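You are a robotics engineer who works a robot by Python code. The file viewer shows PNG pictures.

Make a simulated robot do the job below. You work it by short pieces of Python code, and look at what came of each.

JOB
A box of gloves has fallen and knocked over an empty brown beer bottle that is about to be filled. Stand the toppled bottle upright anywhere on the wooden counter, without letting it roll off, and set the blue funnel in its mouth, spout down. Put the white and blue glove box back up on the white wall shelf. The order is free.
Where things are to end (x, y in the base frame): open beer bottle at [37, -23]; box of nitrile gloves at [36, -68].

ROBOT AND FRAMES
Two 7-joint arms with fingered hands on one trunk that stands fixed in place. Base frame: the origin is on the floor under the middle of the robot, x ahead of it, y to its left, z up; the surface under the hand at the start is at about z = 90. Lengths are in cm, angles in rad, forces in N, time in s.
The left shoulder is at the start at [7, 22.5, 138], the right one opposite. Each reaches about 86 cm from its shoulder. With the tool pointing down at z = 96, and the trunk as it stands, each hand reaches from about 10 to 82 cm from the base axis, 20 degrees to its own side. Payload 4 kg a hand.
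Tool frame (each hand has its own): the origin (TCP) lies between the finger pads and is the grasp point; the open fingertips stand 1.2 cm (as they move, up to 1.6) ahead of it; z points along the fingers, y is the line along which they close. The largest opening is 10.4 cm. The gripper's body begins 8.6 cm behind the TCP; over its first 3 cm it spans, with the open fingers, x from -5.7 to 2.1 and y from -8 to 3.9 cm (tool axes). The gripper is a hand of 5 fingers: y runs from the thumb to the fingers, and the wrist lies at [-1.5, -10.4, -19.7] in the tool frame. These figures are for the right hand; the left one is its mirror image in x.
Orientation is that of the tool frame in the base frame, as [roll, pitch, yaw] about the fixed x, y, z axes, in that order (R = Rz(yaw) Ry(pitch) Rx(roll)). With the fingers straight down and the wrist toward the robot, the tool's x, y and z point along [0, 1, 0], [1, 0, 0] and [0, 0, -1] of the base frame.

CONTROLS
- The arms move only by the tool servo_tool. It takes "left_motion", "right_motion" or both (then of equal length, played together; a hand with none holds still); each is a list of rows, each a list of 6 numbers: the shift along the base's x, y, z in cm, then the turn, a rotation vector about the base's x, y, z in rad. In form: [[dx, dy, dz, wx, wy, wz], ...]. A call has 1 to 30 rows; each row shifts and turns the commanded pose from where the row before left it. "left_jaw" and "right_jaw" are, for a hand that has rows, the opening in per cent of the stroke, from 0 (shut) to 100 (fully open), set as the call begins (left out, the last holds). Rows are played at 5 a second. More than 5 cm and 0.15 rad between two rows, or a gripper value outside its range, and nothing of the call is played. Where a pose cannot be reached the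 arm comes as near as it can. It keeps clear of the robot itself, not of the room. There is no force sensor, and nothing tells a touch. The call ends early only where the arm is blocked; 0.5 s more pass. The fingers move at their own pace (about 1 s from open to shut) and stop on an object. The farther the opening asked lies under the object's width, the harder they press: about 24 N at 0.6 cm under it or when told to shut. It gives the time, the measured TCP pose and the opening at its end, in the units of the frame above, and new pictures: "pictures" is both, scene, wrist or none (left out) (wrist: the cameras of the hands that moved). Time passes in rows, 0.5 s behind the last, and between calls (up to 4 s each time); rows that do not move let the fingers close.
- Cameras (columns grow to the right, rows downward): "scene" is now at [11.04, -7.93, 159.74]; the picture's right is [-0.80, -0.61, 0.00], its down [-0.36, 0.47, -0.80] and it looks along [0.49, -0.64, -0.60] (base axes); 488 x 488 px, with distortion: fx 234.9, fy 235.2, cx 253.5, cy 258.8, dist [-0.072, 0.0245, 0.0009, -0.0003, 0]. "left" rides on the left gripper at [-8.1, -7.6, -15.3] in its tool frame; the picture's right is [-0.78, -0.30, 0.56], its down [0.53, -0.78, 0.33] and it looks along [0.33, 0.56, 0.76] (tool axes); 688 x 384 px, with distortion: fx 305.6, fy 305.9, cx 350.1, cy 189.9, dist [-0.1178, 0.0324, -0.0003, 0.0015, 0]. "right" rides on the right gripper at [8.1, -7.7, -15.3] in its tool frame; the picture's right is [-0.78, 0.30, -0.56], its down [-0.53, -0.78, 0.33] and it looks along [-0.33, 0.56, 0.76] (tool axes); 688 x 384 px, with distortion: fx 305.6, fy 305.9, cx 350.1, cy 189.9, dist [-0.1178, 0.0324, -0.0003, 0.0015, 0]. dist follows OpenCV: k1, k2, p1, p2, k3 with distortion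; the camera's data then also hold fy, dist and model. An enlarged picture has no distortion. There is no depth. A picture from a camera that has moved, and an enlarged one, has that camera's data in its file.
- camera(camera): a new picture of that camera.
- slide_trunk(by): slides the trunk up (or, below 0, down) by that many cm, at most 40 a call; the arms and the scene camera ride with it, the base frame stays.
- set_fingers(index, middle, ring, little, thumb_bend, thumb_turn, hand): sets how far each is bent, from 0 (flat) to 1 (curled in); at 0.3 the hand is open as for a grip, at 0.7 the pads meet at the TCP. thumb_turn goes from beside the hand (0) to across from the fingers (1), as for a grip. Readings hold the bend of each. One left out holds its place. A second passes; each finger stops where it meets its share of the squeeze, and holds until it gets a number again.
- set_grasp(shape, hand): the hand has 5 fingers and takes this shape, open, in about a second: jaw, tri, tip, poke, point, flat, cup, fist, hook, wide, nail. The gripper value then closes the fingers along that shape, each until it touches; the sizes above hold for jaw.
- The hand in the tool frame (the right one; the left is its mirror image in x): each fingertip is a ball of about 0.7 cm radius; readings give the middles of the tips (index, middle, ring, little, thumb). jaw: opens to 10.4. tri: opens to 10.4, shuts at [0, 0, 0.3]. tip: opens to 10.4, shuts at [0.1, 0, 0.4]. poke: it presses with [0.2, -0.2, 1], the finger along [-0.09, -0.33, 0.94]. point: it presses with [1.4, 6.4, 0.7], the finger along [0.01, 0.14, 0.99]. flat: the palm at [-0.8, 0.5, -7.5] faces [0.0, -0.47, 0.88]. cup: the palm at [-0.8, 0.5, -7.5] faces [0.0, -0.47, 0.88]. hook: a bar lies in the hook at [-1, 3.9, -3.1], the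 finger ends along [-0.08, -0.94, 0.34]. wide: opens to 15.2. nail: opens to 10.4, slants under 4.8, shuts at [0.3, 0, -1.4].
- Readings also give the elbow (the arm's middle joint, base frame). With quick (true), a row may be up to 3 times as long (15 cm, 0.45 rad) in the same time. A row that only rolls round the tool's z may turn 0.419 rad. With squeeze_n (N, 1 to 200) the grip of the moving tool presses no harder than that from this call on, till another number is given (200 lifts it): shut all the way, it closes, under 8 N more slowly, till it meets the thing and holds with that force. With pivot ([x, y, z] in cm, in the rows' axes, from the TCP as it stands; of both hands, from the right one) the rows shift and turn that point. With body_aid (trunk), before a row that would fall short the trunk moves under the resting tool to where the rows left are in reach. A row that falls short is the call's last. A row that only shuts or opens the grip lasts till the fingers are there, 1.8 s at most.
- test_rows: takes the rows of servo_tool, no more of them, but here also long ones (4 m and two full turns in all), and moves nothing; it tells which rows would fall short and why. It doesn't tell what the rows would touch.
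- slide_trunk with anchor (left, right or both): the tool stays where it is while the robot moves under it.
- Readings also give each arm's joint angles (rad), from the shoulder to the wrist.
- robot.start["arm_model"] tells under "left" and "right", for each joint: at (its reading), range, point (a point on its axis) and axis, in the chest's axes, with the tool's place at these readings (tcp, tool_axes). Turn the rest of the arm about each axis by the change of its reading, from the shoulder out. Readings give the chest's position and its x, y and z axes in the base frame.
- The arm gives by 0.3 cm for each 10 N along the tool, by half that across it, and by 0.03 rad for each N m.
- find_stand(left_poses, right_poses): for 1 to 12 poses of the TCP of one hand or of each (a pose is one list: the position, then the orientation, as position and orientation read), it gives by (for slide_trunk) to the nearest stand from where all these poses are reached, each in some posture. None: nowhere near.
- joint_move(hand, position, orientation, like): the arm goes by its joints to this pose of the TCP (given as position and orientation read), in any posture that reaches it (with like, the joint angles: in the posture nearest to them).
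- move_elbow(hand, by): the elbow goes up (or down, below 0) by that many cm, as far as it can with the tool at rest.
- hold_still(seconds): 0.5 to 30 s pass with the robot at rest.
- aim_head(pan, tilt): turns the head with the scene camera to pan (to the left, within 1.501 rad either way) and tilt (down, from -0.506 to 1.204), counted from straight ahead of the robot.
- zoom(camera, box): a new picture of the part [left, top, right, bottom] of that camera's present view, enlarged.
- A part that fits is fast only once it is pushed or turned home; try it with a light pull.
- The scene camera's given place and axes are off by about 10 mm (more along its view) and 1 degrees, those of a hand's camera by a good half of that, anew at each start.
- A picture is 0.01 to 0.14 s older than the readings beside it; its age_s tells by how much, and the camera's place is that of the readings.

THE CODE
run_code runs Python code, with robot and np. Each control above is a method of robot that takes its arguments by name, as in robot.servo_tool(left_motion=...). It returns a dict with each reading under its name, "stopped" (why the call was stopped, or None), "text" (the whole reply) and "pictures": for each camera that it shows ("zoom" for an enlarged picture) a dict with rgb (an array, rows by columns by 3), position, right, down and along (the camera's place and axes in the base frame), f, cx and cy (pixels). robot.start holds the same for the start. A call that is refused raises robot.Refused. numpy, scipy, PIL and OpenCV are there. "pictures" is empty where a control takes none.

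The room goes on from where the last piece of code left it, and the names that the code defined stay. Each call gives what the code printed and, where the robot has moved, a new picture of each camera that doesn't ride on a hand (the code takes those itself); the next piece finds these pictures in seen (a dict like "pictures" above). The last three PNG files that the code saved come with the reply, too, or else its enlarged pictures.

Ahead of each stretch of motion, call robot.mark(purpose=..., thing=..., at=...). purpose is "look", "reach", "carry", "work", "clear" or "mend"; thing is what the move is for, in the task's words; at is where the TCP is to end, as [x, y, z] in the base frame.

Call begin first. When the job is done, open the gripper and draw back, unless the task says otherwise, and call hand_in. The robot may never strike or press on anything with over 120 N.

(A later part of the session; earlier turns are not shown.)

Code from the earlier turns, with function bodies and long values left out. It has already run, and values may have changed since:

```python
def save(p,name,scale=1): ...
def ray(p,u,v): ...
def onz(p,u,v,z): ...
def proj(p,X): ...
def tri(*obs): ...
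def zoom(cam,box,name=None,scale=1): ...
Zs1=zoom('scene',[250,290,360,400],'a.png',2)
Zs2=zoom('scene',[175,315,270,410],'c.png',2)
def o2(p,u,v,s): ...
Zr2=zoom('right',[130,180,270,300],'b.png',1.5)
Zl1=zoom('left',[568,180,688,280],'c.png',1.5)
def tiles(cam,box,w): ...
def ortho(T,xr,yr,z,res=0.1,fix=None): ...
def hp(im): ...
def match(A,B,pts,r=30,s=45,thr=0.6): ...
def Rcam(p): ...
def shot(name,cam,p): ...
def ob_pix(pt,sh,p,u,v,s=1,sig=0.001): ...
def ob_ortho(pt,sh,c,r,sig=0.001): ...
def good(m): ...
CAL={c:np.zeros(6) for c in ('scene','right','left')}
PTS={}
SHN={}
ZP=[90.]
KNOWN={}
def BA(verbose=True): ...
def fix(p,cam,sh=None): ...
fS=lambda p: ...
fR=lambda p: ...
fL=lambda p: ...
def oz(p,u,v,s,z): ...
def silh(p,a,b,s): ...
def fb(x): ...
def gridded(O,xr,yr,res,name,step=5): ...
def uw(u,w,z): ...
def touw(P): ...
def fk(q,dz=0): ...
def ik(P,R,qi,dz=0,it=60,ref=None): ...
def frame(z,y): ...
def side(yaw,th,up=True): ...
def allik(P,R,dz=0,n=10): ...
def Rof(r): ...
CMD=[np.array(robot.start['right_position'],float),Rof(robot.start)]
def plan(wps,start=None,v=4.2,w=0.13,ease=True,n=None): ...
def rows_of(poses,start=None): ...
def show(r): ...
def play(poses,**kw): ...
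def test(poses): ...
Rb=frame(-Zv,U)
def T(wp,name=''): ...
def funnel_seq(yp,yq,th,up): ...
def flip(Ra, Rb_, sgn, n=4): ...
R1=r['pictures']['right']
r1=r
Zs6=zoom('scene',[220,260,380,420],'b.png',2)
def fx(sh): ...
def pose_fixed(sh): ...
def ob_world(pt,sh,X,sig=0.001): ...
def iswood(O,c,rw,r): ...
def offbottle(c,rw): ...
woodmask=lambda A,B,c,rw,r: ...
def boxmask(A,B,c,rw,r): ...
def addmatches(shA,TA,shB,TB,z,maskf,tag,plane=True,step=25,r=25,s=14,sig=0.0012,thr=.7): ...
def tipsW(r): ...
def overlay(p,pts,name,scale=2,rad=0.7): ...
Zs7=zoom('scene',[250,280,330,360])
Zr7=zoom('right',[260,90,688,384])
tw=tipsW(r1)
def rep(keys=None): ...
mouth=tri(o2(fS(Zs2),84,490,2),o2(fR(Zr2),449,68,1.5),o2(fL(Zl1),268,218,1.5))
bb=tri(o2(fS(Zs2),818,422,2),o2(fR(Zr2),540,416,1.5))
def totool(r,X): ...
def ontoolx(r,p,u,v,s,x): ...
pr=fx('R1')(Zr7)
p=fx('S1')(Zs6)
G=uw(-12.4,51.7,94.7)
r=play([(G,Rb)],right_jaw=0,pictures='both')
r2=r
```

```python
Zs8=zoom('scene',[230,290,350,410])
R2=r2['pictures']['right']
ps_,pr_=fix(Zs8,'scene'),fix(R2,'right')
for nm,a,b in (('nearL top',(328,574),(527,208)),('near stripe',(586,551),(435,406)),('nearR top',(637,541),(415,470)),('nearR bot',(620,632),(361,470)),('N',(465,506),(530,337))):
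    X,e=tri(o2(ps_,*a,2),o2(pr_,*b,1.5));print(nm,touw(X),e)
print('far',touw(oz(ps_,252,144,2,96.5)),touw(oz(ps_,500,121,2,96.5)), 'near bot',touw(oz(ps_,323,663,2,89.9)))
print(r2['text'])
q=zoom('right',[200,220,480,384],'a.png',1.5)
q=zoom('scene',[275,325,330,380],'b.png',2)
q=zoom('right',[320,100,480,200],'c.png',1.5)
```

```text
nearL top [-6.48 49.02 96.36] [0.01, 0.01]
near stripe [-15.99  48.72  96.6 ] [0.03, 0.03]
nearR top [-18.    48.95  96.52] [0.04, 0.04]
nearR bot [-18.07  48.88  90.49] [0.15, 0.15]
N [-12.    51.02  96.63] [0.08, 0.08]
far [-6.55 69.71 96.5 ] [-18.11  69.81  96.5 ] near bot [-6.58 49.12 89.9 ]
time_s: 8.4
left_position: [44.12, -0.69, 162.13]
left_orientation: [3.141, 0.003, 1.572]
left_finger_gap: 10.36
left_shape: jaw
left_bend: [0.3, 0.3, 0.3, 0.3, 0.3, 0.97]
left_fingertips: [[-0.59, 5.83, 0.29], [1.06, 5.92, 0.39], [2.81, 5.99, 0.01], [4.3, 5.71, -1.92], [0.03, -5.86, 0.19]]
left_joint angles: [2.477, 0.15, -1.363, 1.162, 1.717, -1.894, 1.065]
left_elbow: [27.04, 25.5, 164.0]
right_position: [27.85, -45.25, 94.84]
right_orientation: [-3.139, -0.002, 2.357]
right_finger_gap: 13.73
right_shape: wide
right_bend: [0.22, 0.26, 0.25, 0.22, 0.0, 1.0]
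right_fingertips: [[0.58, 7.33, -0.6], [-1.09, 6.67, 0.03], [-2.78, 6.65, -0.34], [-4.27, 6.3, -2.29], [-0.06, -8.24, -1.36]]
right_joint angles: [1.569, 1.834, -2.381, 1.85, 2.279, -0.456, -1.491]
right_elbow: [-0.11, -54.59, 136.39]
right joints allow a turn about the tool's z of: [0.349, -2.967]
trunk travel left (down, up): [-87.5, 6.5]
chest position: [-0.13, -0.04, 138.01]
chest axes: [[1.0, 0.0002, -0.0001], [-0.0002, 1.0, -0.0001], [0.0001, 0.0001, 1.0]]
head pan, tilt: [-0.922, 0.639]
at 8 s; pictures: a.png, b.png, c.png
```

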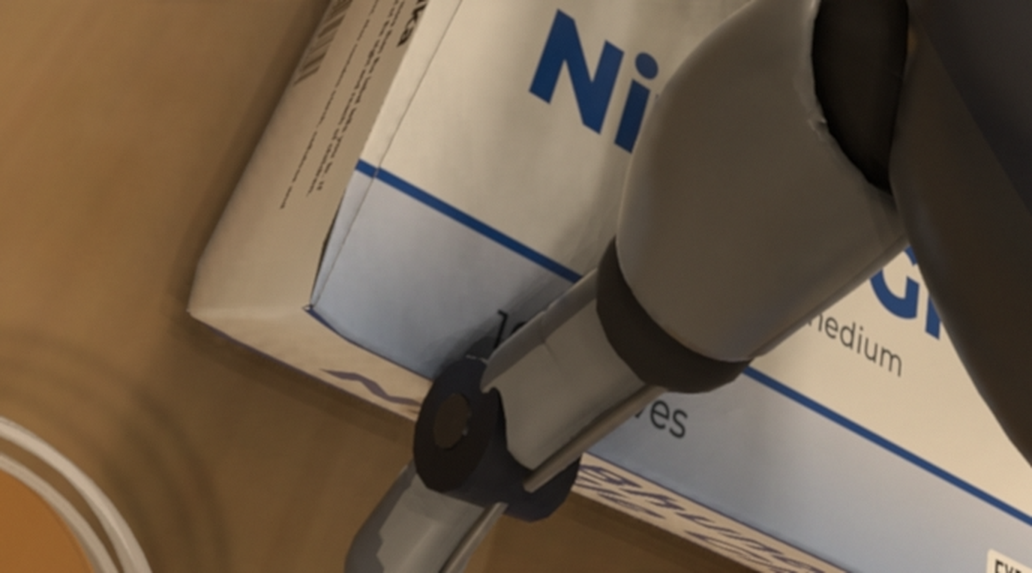

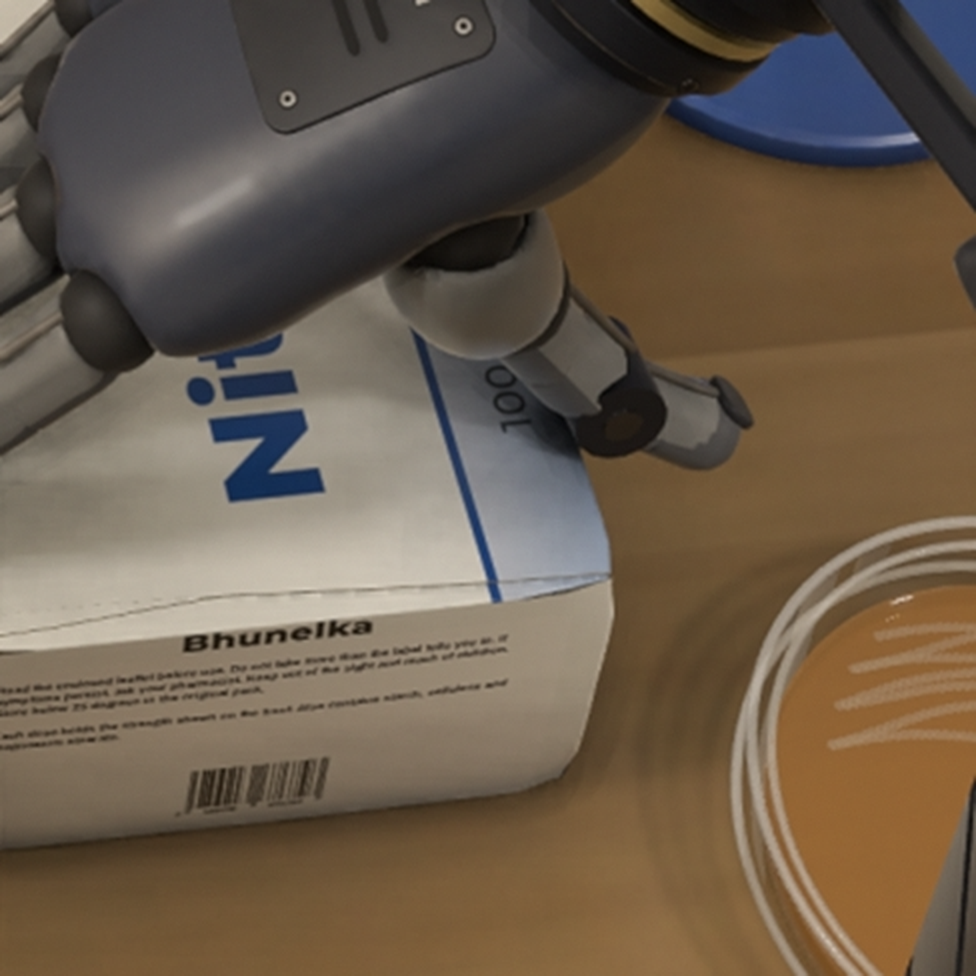

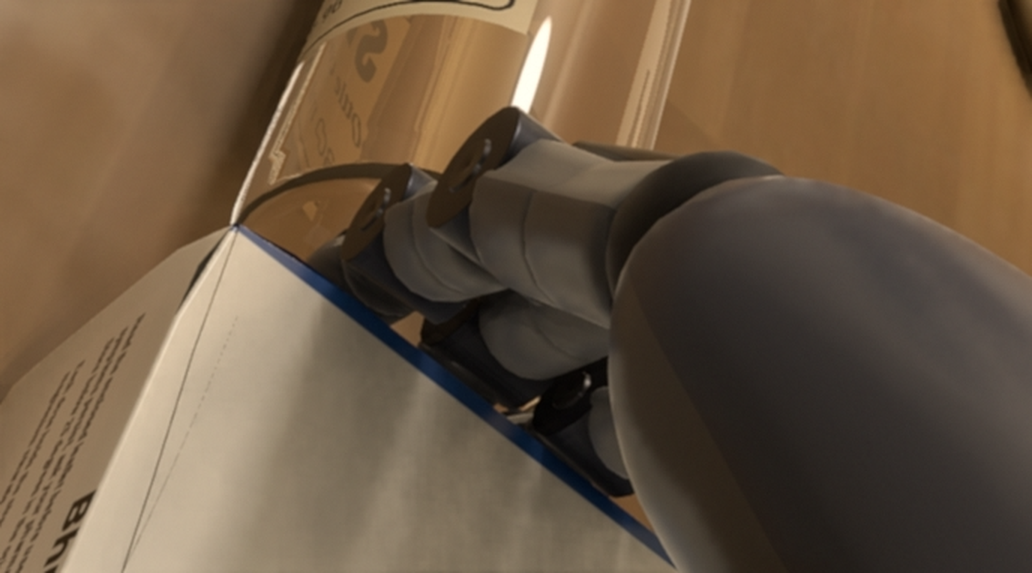

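```python
r=robot.hold_still(seconds=0.5);show(r);r3=r
Zs9=zoom('scene',[230,290,350,410])
overlay(fix(Zs9,'scene'),tipsW(r),'a.png')
print(np.abs(Zs9['rgb'].astype(int)-Zs8['rgb']).mean())
q=zoom('right',[200,220,480,384]);overlay(fix(q,'right'),tipsW(r),'b.png',1.5)
```

```text
t 8.9 stopped None P [27.88, -45.26, 94.8] uw [-12.29  51.72  94.8 ] err [0.09 0.07 0.1 ] [ 0.007 -0.003  0.004] gap 12.31
 q [1.578, 1.84, -2.386, 1.85, 2.288, -0.461, -1.504] elbow [-0.76, -54.68, 136.48] chest z 138.01 bend [0.28, 0.28, 0.27, 0.26, 0.0, 1.0] tips [[0.6, 6.5, -0.21], [-1.07, 6.31, 0.14], [-2.66, 6.45, -0.31], [-4.25, 5.99, -2.04], [-0.02, -6.84, -0.41]]
3.20082807041118
at 9 s; pictures: scene, a.png, b.png
```

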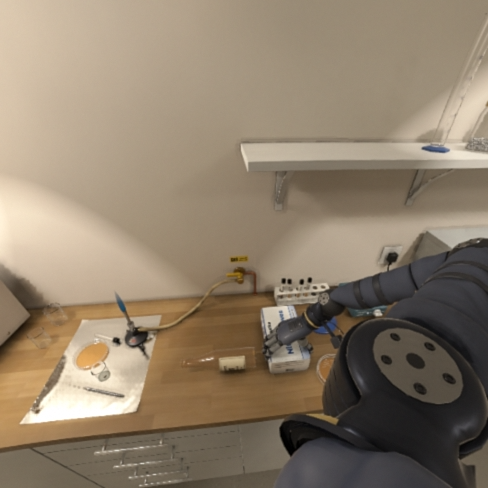

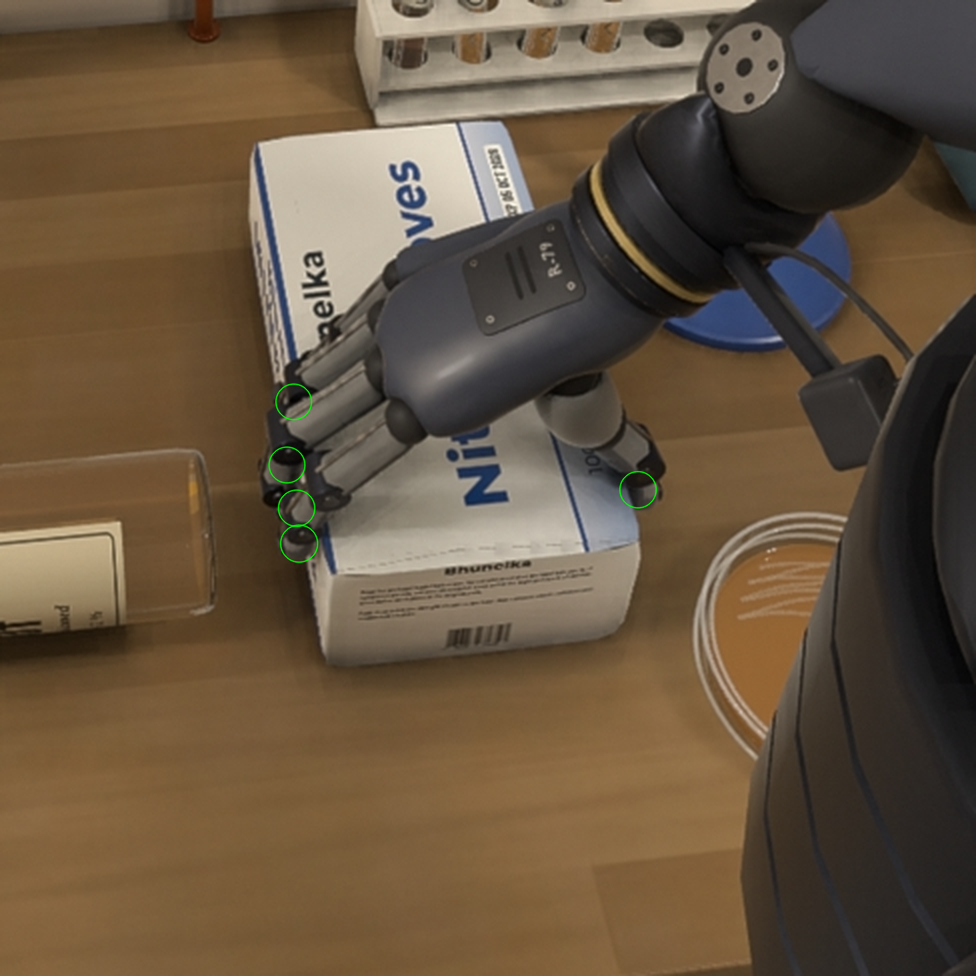

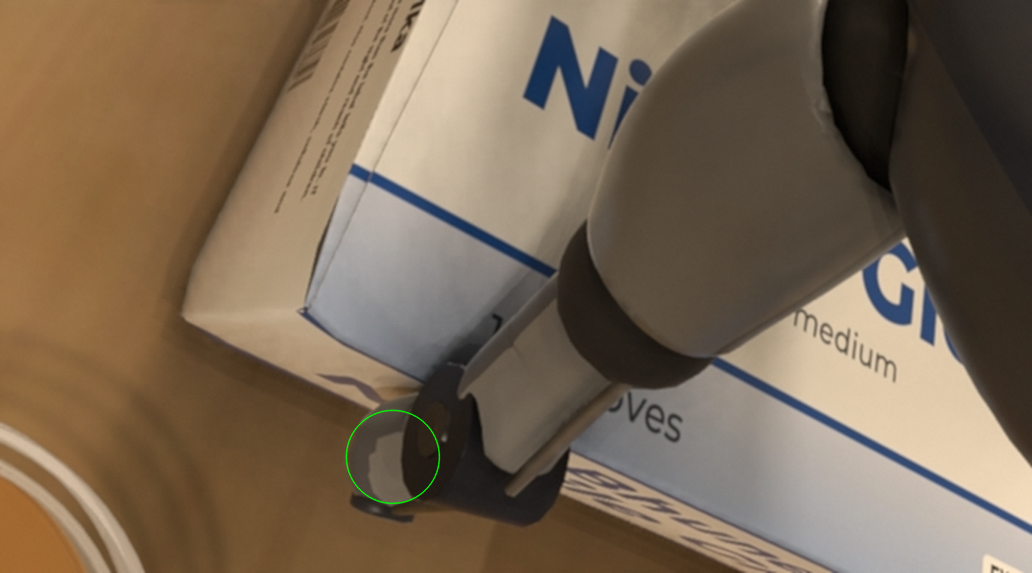

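```python
G=uw(-12.4,58.8,94.4)
robot.mark(purpose='mend',thing='box of nitrile gloves',at=[float(x) for x in G])
cur=(CMD[0].copy(),Rb)
r=play([cur,cur]+plan([(G,Rb)],v=3),right_jaw=92,pictures='both')
Zs10=zoom('scene',[230,280,350,400],'a.png',2)
save(r['pictures']['right'],'b.png',1.5)
```

```text
t 11.4 stopped None P [32.76, -50.29, 94.51] uw [-12.4   58.73  94.51] err [-0.05  0.06  0.11] [ 0.     0.004 -0.001] gap 14.1
 q [1.658, 1.665, -2.466, 1.587, 2.581, -0.55, -1.7] elbow [5.27, -55.37, 136.3] chest z 138.28 bend [0.19, 0.2, 0.2, 0.11, 0.0, 1.0] tips [[0.57, 7.58, -0.87], [-1.07, 7.63, -0.71], [-2.84, 7.39, -0.91], [-4.45, 7.1, -2.93], [0.03, -7.8, -1.04]]
at 11 s; pictures: scene, a.png, b.png
```

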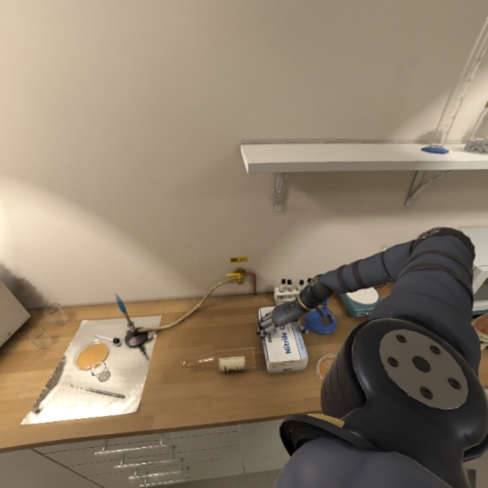

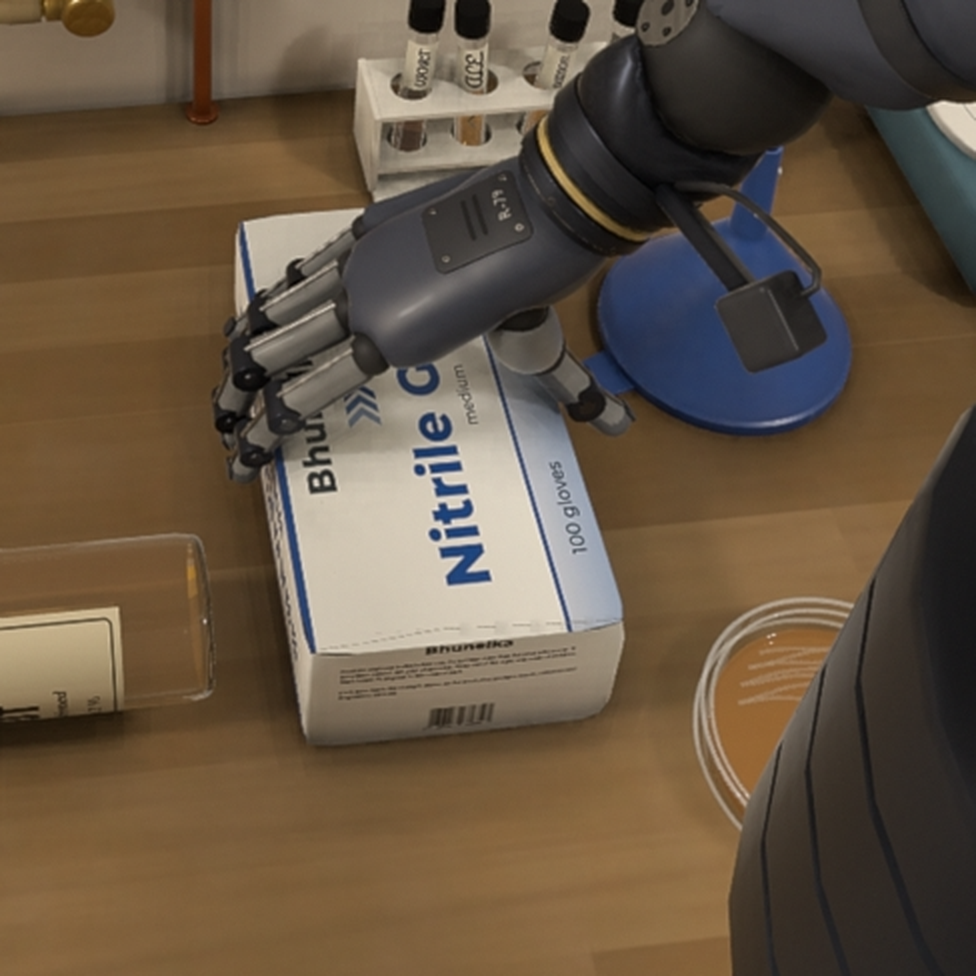

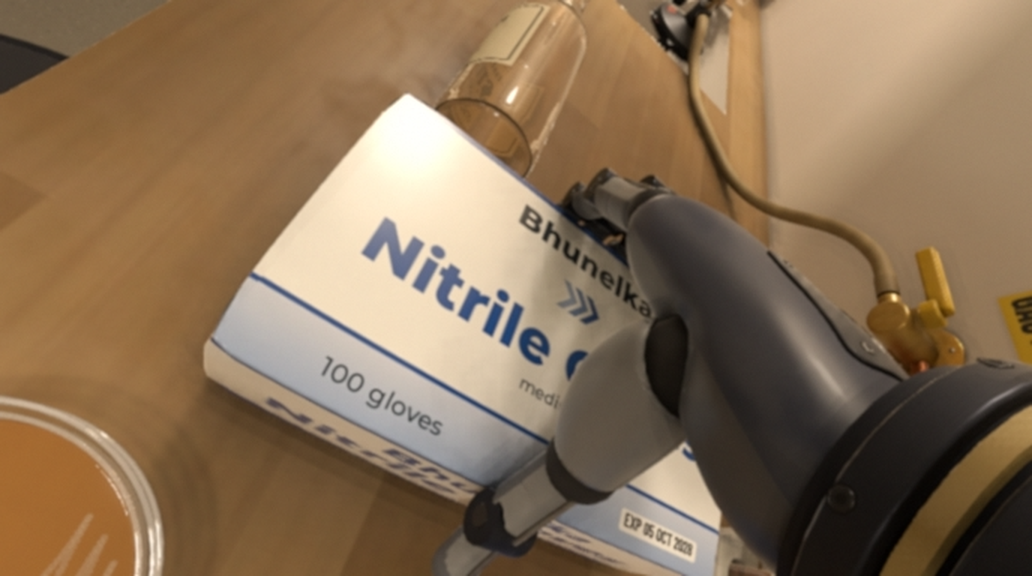

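```python
robot.mark(purpose='reach',thing='box of nitrile gloves',at=[float(x) for x in G])
G=uw(-12.2,58.8,94.4)
r=play([(G,Rb)]*6,right_jaw=0);r4=r
if 11.0<r['right_finger_gap']<12.8:
    up=uw(-12.2,56.5,101)
    robot.mark(purpose='carry',thing='box of nitrile gloves',at=[36,-68,152.5])
    r=play(plan([(uw(-12.2,58.6,96.5),Rb),(up,Rb)],v=2),pictures='both');r5=r
    save(r['pictures']['right'],'b.png',1.5)
Zs11=zoom('scene',[230,270,350,390],'a.png',2)
```

```text
t 12.7 stopped None P [32.92, -50.26, 94.41] uw [-12.26  58.82  94.41] err [-0.03 -0.06  0.01] [ 0.     0.001 -0.001] gap 14.02
 q [1.658, 1.663, -2.464, 1.588, 2.581, -0.55, -1.698] elbow [5.32, -55.23, 136.34] chest z 138.29 bend [0.2, 0.22, 0.21, 0.14, 0.0, 1.0] tips [[0.57, 7.58, -0.87], [-1.08, 7.4, -0.54], [-2.81, 7.24, -0.81], [-4.28, 6.79, -2.73], [0.16, -7.72, -1.0]]
at 13 s; pictures: scene, a.png
```

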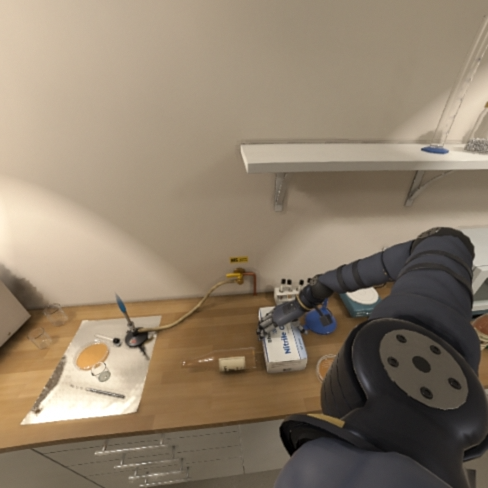

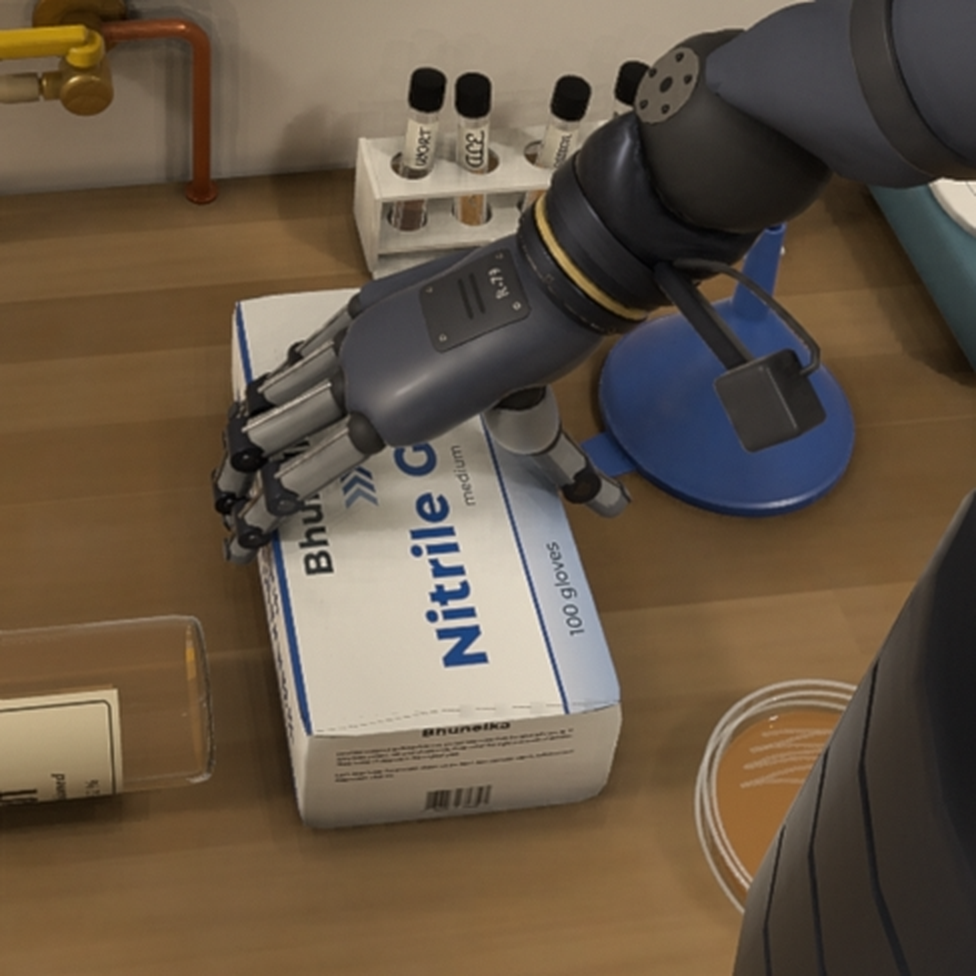

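```python
r=robot.hold_still(seconds=0.8);show(r);r4=r
Zs11=zoom('scene',[250,300,330,380]);overlay(fix(Zs11,'scene'),tipsW(r),'a.png')
q=zoom('right',[200,220,480,384]);overlay(fix(q,'right'),tipsW(r),'b.png',1.5)
```

```text
t 13.5 stopped None P [33.1, -50.22, 94.43] uw [-12.11  58.92  94.43] err [ 0.15 -0.02  0.03] [ 0.002  0.001 -0.001] gap 13.33
 q [1.66, 1.662, -2.466, 1.588, 2.585, -0.548, -1.7] elbow [5.32, -55.23, 136.34] chest z 138.29 bend [0.22, 0.23, 0.21, 0.19, 0.0, 1.0] tips [[0.6, 7.29, -0.66], [-1.08, 7.22, -0.49], [-2.81, 7.24, -0.81], [-4.33, 6.6, -2.59], [-0.07, -7.17, -0.58]]
at 14 s; pictures: scene, a.png, b.png
```

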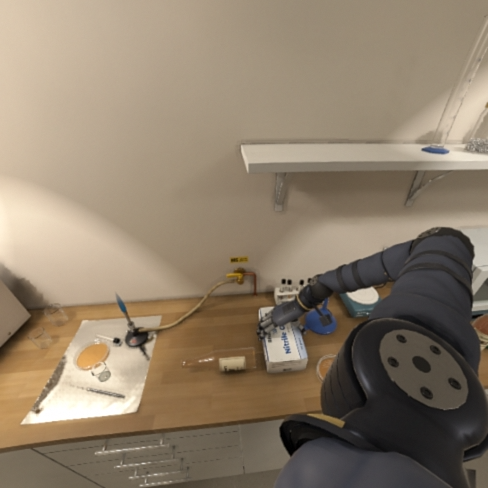

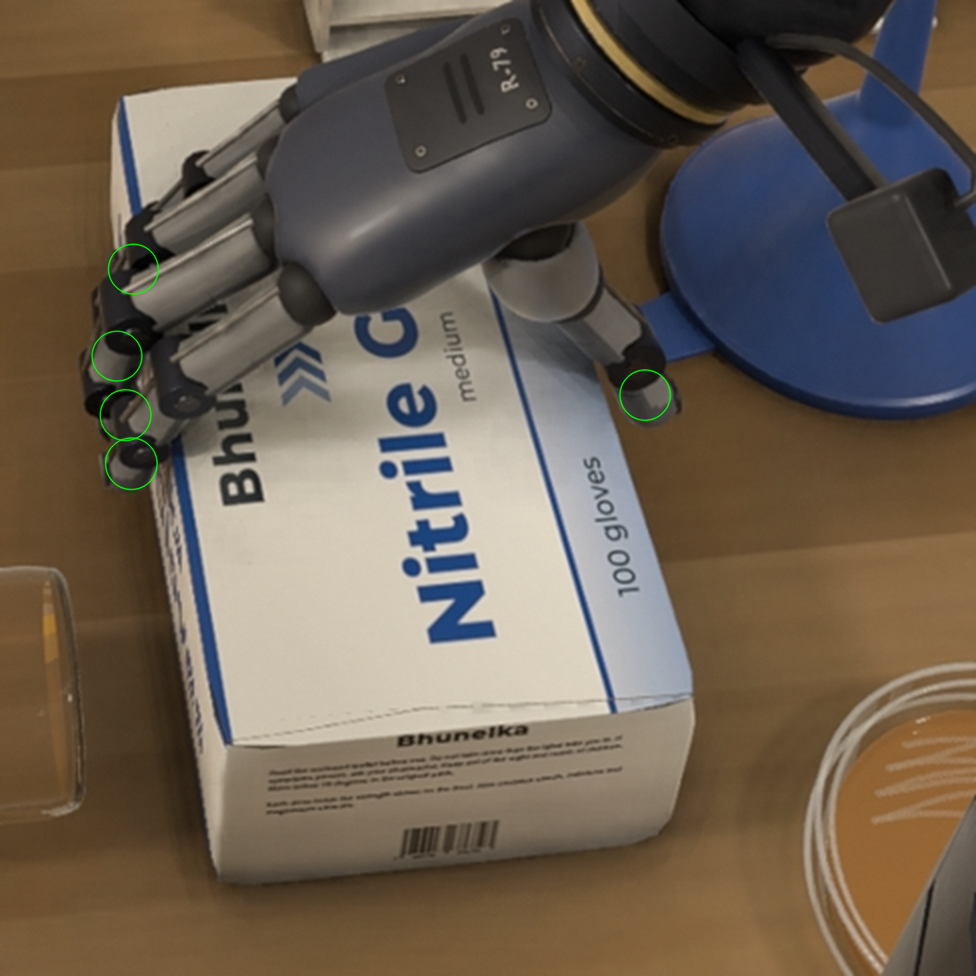

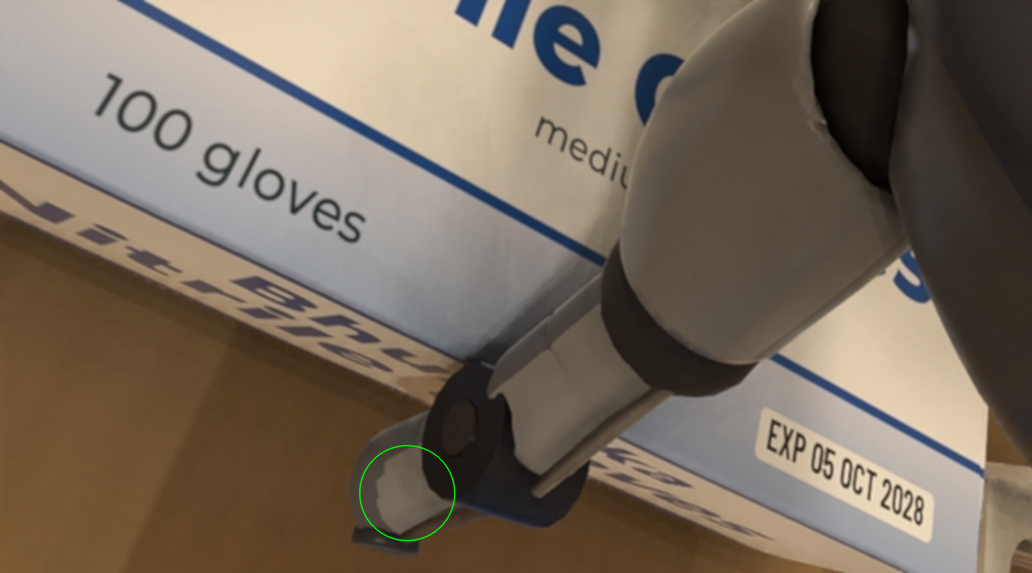

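```python
r=robot.hold_still(seconds=1.0);show(r);r4=r
Zs11=zoom('scene',[250,300,330,380]);overlay(fix(Zs11,'scene'),tipsW(r),'a.png')
q=zoom('right',[200,220,480,384]);overlay(fix(q,'right'),tipsW(r),'b.png',1.5)
```

```text
t 14.5 stopped None P [33.04, -50.12, 94.48] uw [-12.08  58.8   94.48] err [0.09 0.08 0.08] [ 0.005 -0.003  0.001] gap 12.81
 q [1.66, 1.662, -2.464, 1.59, 2.585, -0.55, -1.7] elbow [5.32, -55.23, 136.34] chest z 138.25 bend [0.23, 0.25, 0.21, 0.19, 0.0, 1.0] tips [[0.55, 7.22, -0.6], [-1.1, 6.92, -0.21], [-2.81, 7.24, -0.81], [-4.33, 6.49, -2.46], [-0.03, -6.96, -0.54]]
at 15 s; pictures: scene, a.png, b.png
```

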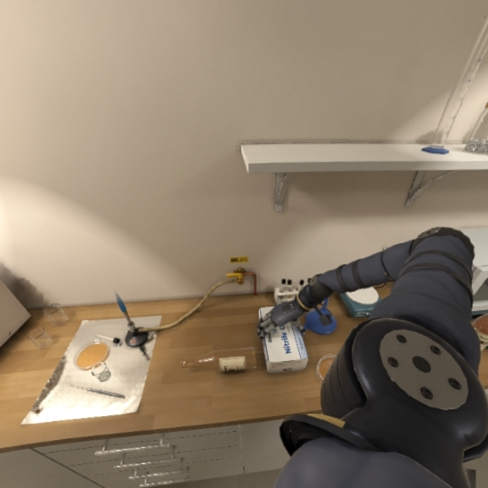

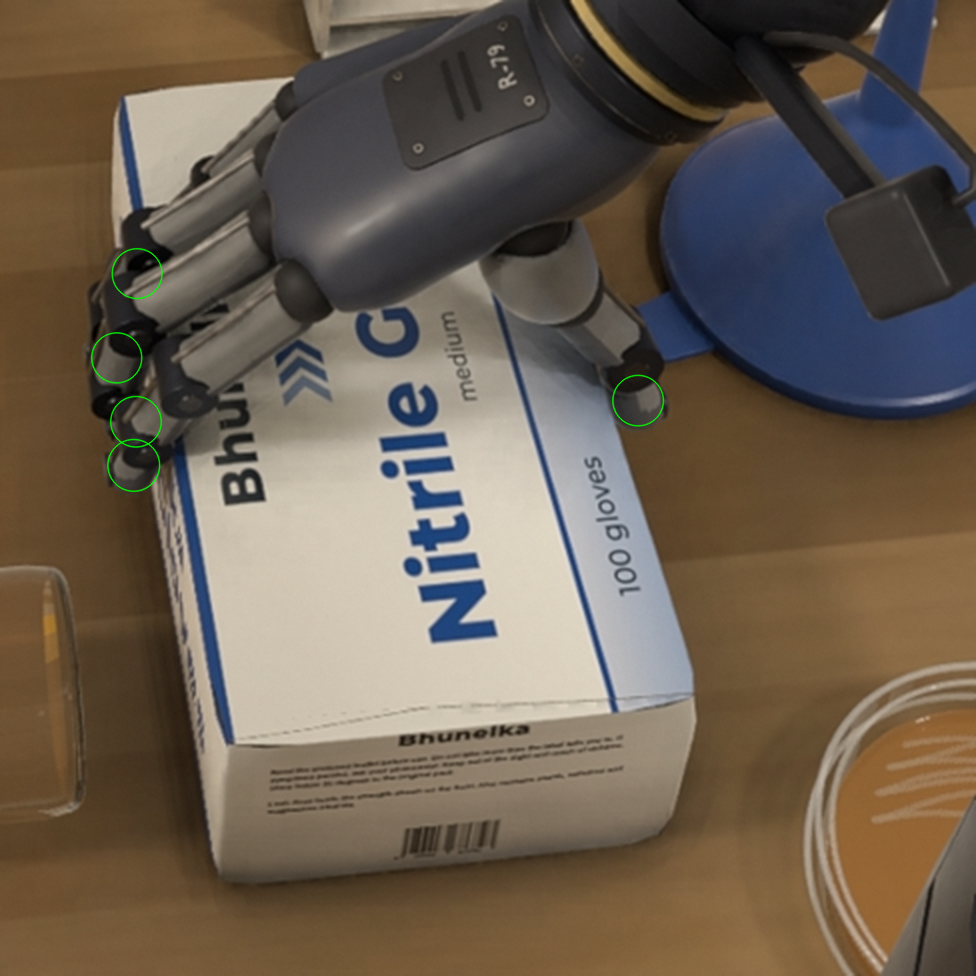

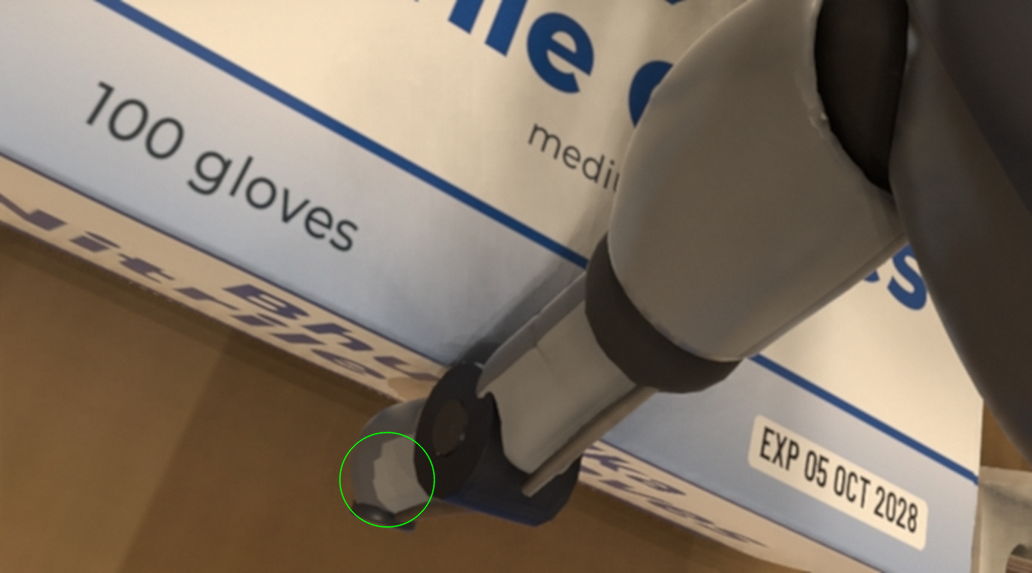

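```python
robot.mark(purpose='carry',thing='box of nitrile gloves',at=[36,-68,152.5])
r=play([(G+[0,0,z],Rb) for z in (0.3,0.6,1.0,1.5,2.2,3.0)],pictures='both');r5=r
Zs11=zoom('scene',[250,300,330,380]);overlay(fix(Zs11,'scene'),tipsW(r),'a.png')
save(r['pictures']['right'],'b.png',1.5)
```

```text
t 16.7 stopped None P [32.93, -50.03, 97.66] uw [-12.09  58.66  97.66] err [-0.02  0.17  0.26] [-0.     0.003 -0.001] gap 10.25
 q [1.531, 1.731, -2.238, 1.656, 2.412, -0.606, -1.534] elbow [3.2, -55.27, 137.31] chest z 138.64 bend [0.35, 0.32, 0.22, 0.29, 0.34, 0.98] tips [[0.57, 5.23, 0.52], [-1.08, 5.67, 0.38], [-2.7, 7.17, -0.83], [-4.36, 5.78, -2.05], [-0.02, -4.97, 0.34]]
at 17 s; pictures: scene, a.png, b.png
```

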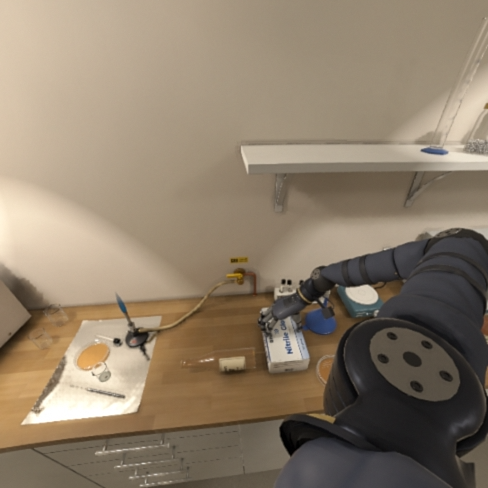

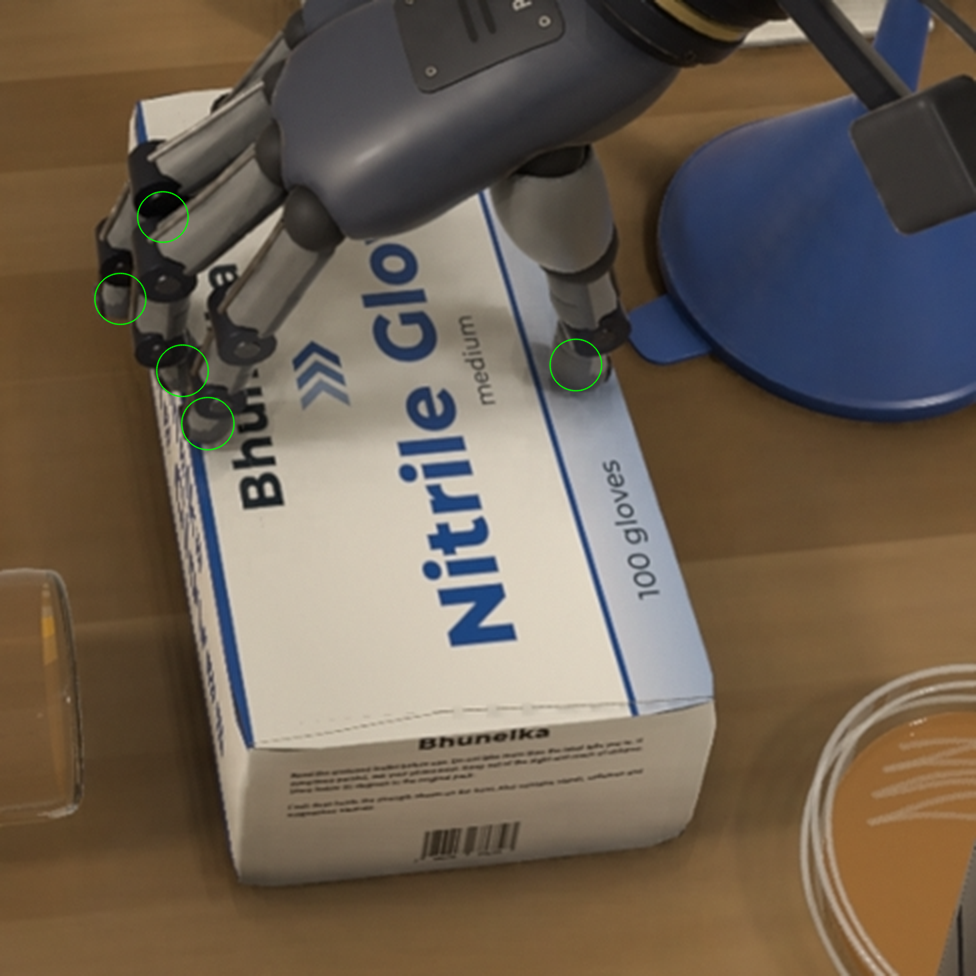

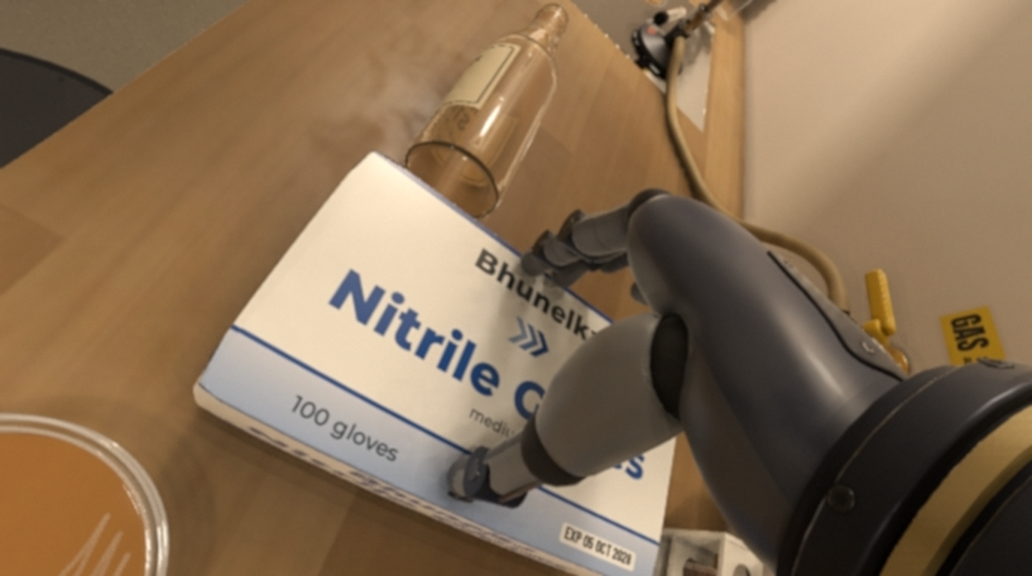

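```python
a=zoom('scene',[262,305,322,365],'a.png',2);b=zoom('right',[270,230,480,348],'b.png',1.5);c=zoom('right',[330,115,470,193],'c.png',1.5)
Za,Zb,Zc=fix(a,'scene'),fix(b,'right'),fix(c,'right')
```

```text
at 17 s; pictures: a.png, b.png, c.png
```

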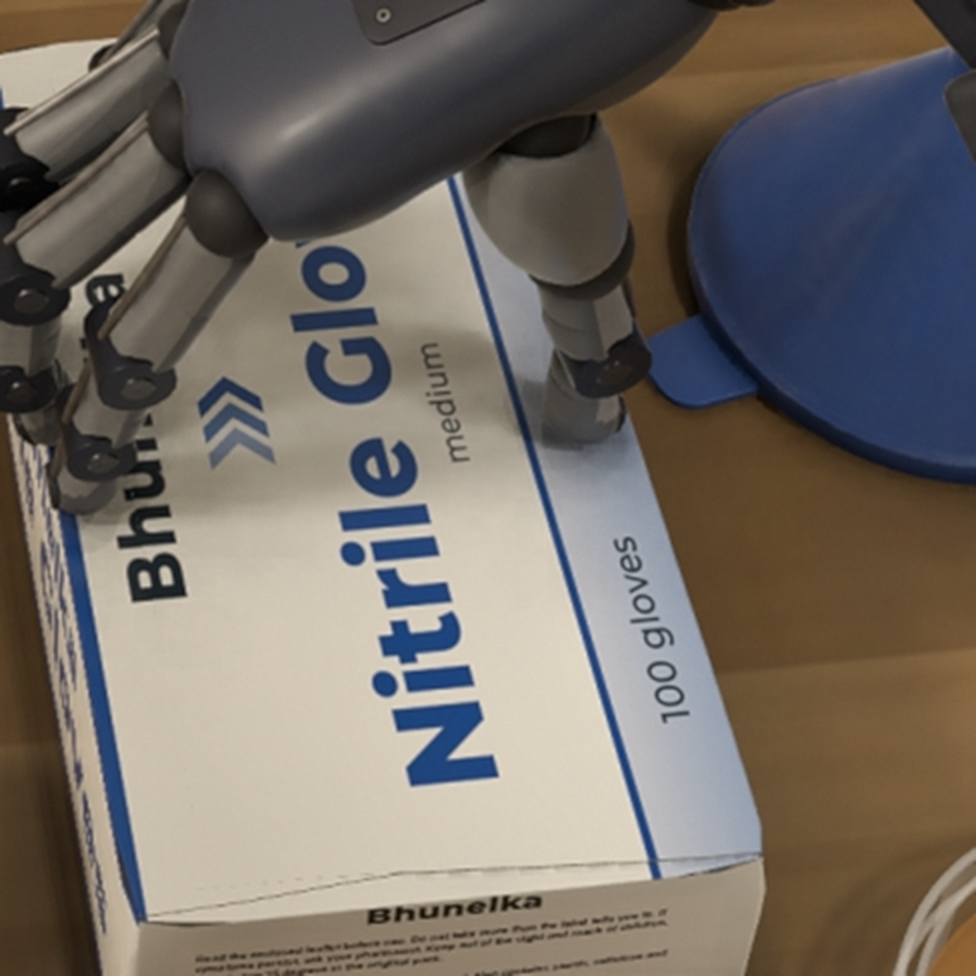

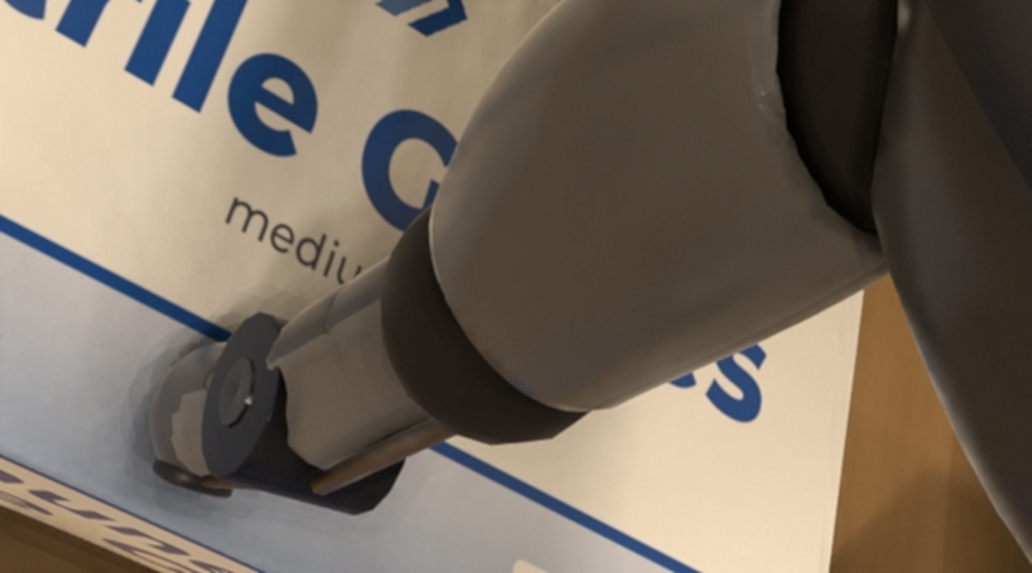

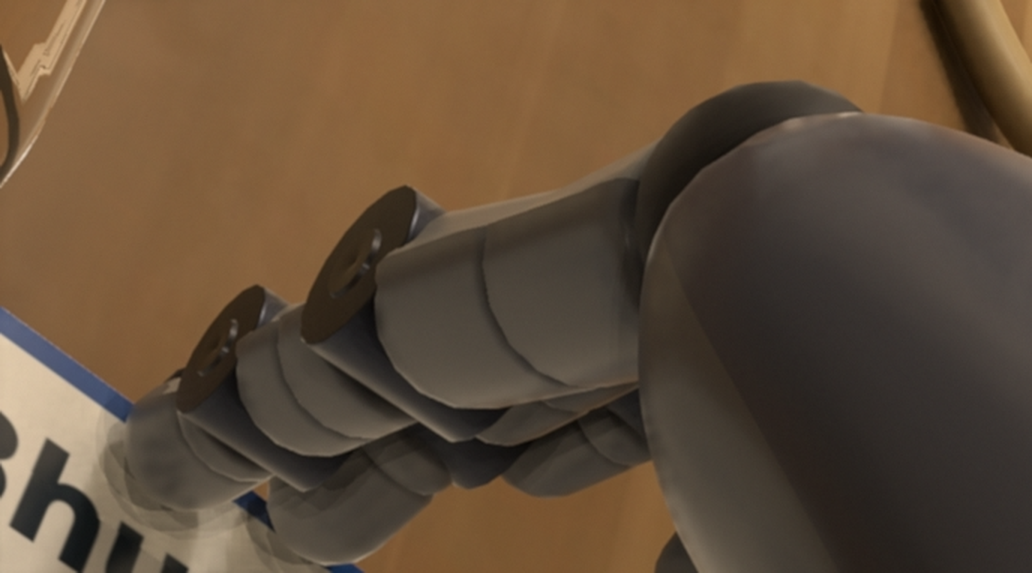

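```python
for nm,a_,Z,b_ in (('thumb IP',(612,372),Zb,(236,392)),('DIP',(96,458),Zc,(222,345)),('PIP',(137,383),Zc,(357,262))):
    X,e=tri(o2(Za,*a_,2),o2(Z,*b_,1.5));print(nm,totool(r5,X),e)
    if nm=='thumb IP': xip=totool(r5,X)[0]
q=fix(zoom('right',[200,220,480,384]),'right')
for nm,uv in (('open -8.24',(452,420)),('grip1 -6.84,-.41',(432,430)),('grip2a -7.17',(458,428)),('grip2 -6.96,-.54',(450,425))): print(nm,ontoolx(r5,q,*uv,1.5,xip))
pr=fix(r5['pictures']['right'],'right')
Zs12=zoom('scene',[250,300,330,380]);p=fix(Zs12,'scene')
for nm,a_,b_ in (('nearL',(247,748),(375,152)),('stripe',(637,715),(231,326)),('nearR',(712,697),(198,382))):
    X,e=tri(o2(p,*a_,2),o2(pr,*b_,1.5));print(nm,touw(X),e)
print(touw(oz(p,137,102,2,96.5)))
save(zoom('left',[200,130,460,384]),'a.png',1.5)
```

```text
thumb IP [ 1.229 -5.042 -2.394] [0.01, 0.01]
DIP [ 1.31   5.129 -1.251] [0.08, 0.08]
PIP [ 1.583  4.471 -3.788] [0.08, 0.08]
open -8.24 [ 1.23 -6.41 -3.69]
grip1 -6.84,-.41 [ 1.23 -6.56 -3.28]
grip2a -7.17 [ 1.23 -6.49 -3.9 ]
grip2 -6.96,-.54 [ 1.23 -6.47 -3.68]
nearL [-6.43 49.33 96.46] [0.04, 0.04]
stripe [-15.97  49.    96.68] [0.08, 0.08]
nearR [-17.94  49.19  96.74] [0.06, 0.06]
[-6.64 70.11 96.5 ]
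at 17 s; pictures: a.png
```

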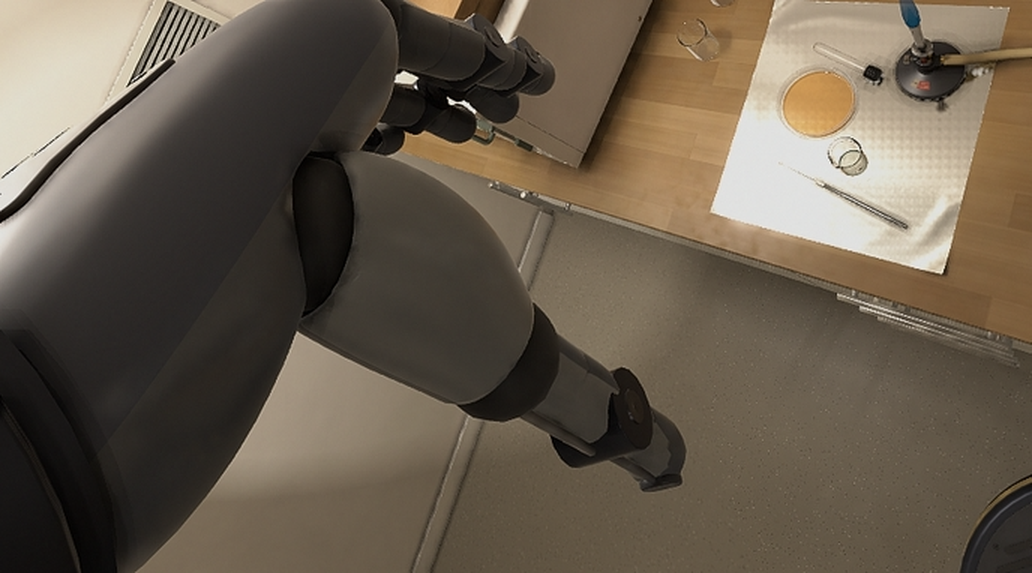

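```python
G=uw(-12.3,59.1,95.3)
robot.mark(purpose='mend',thing='box of nitrile gloves',at=[float(x) for x in G])
cur=(CMD[0].copy(),Rb)
r=play([cur,cur,cur]+plan([(G,Rb)],v=1.2),right_jaw=90)
r=play([(G,Rb)]*10,right_jaw=0);r6=r
Zs11=zoom('scene',[250,300,330,380]);overlay(fix(Zs11,'scene'),tipsW(r),'a.png')
q=zoom('right',[200,220,480,384]);overlay(fix(q,'right'),tipsW(r),'b.png',1.5)
c=zoom('right',[330,100,470,178],'c.png',1.5)
```

```text
t 19.2 stopped None P [32.86, -50.49, 95.24] uw [-12.47  58.94  95.24] err [-0.23 -0.   -0.06] [ 0.002  0.003 -0.001] gap 13.78
 q [1.55, 1.665, -2.349, 1.592, 2.581, -0.56, -1.691] elbow [5.2, -55.6, 137.03] chest z 138.52 bend [0.21, 0.21, 0.19, 0.09, 0.0, 1.0] tips [[0.51, 7.51, -0.84], [-1.04, 7.48, -0.69], [-2.74, 7.56, -1.0], [-4.34, 7.19, -3.1], [0.12, -7.65, -0.78]]
t 22.4 stopped None P [33.05, -50.65, 95.37] uw [-12.45  59.18  95.37] err [-0.04 -0.16  0.07] [-0.003  0.009  0.006] gap 11.29
 q [1.545, 1.667, -2.334, 1.592, 2.548, -0.569, -1.663] elbow [5.39, -55.59, 137.48] chest z 138.55 bend [0.28, 0.28, 0.28, 0.32, 0.17, 0.97] tips [[0.57, 6.38, 0.05], [-1.08, 6.18, 0.22], [-2.75, 6.16, -0.11], [-4.31, 5.57, -1.8], [0.11, -6.82, -0.15]]
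at 22 s; pictures: scene, a.png, b.png, c.png
```

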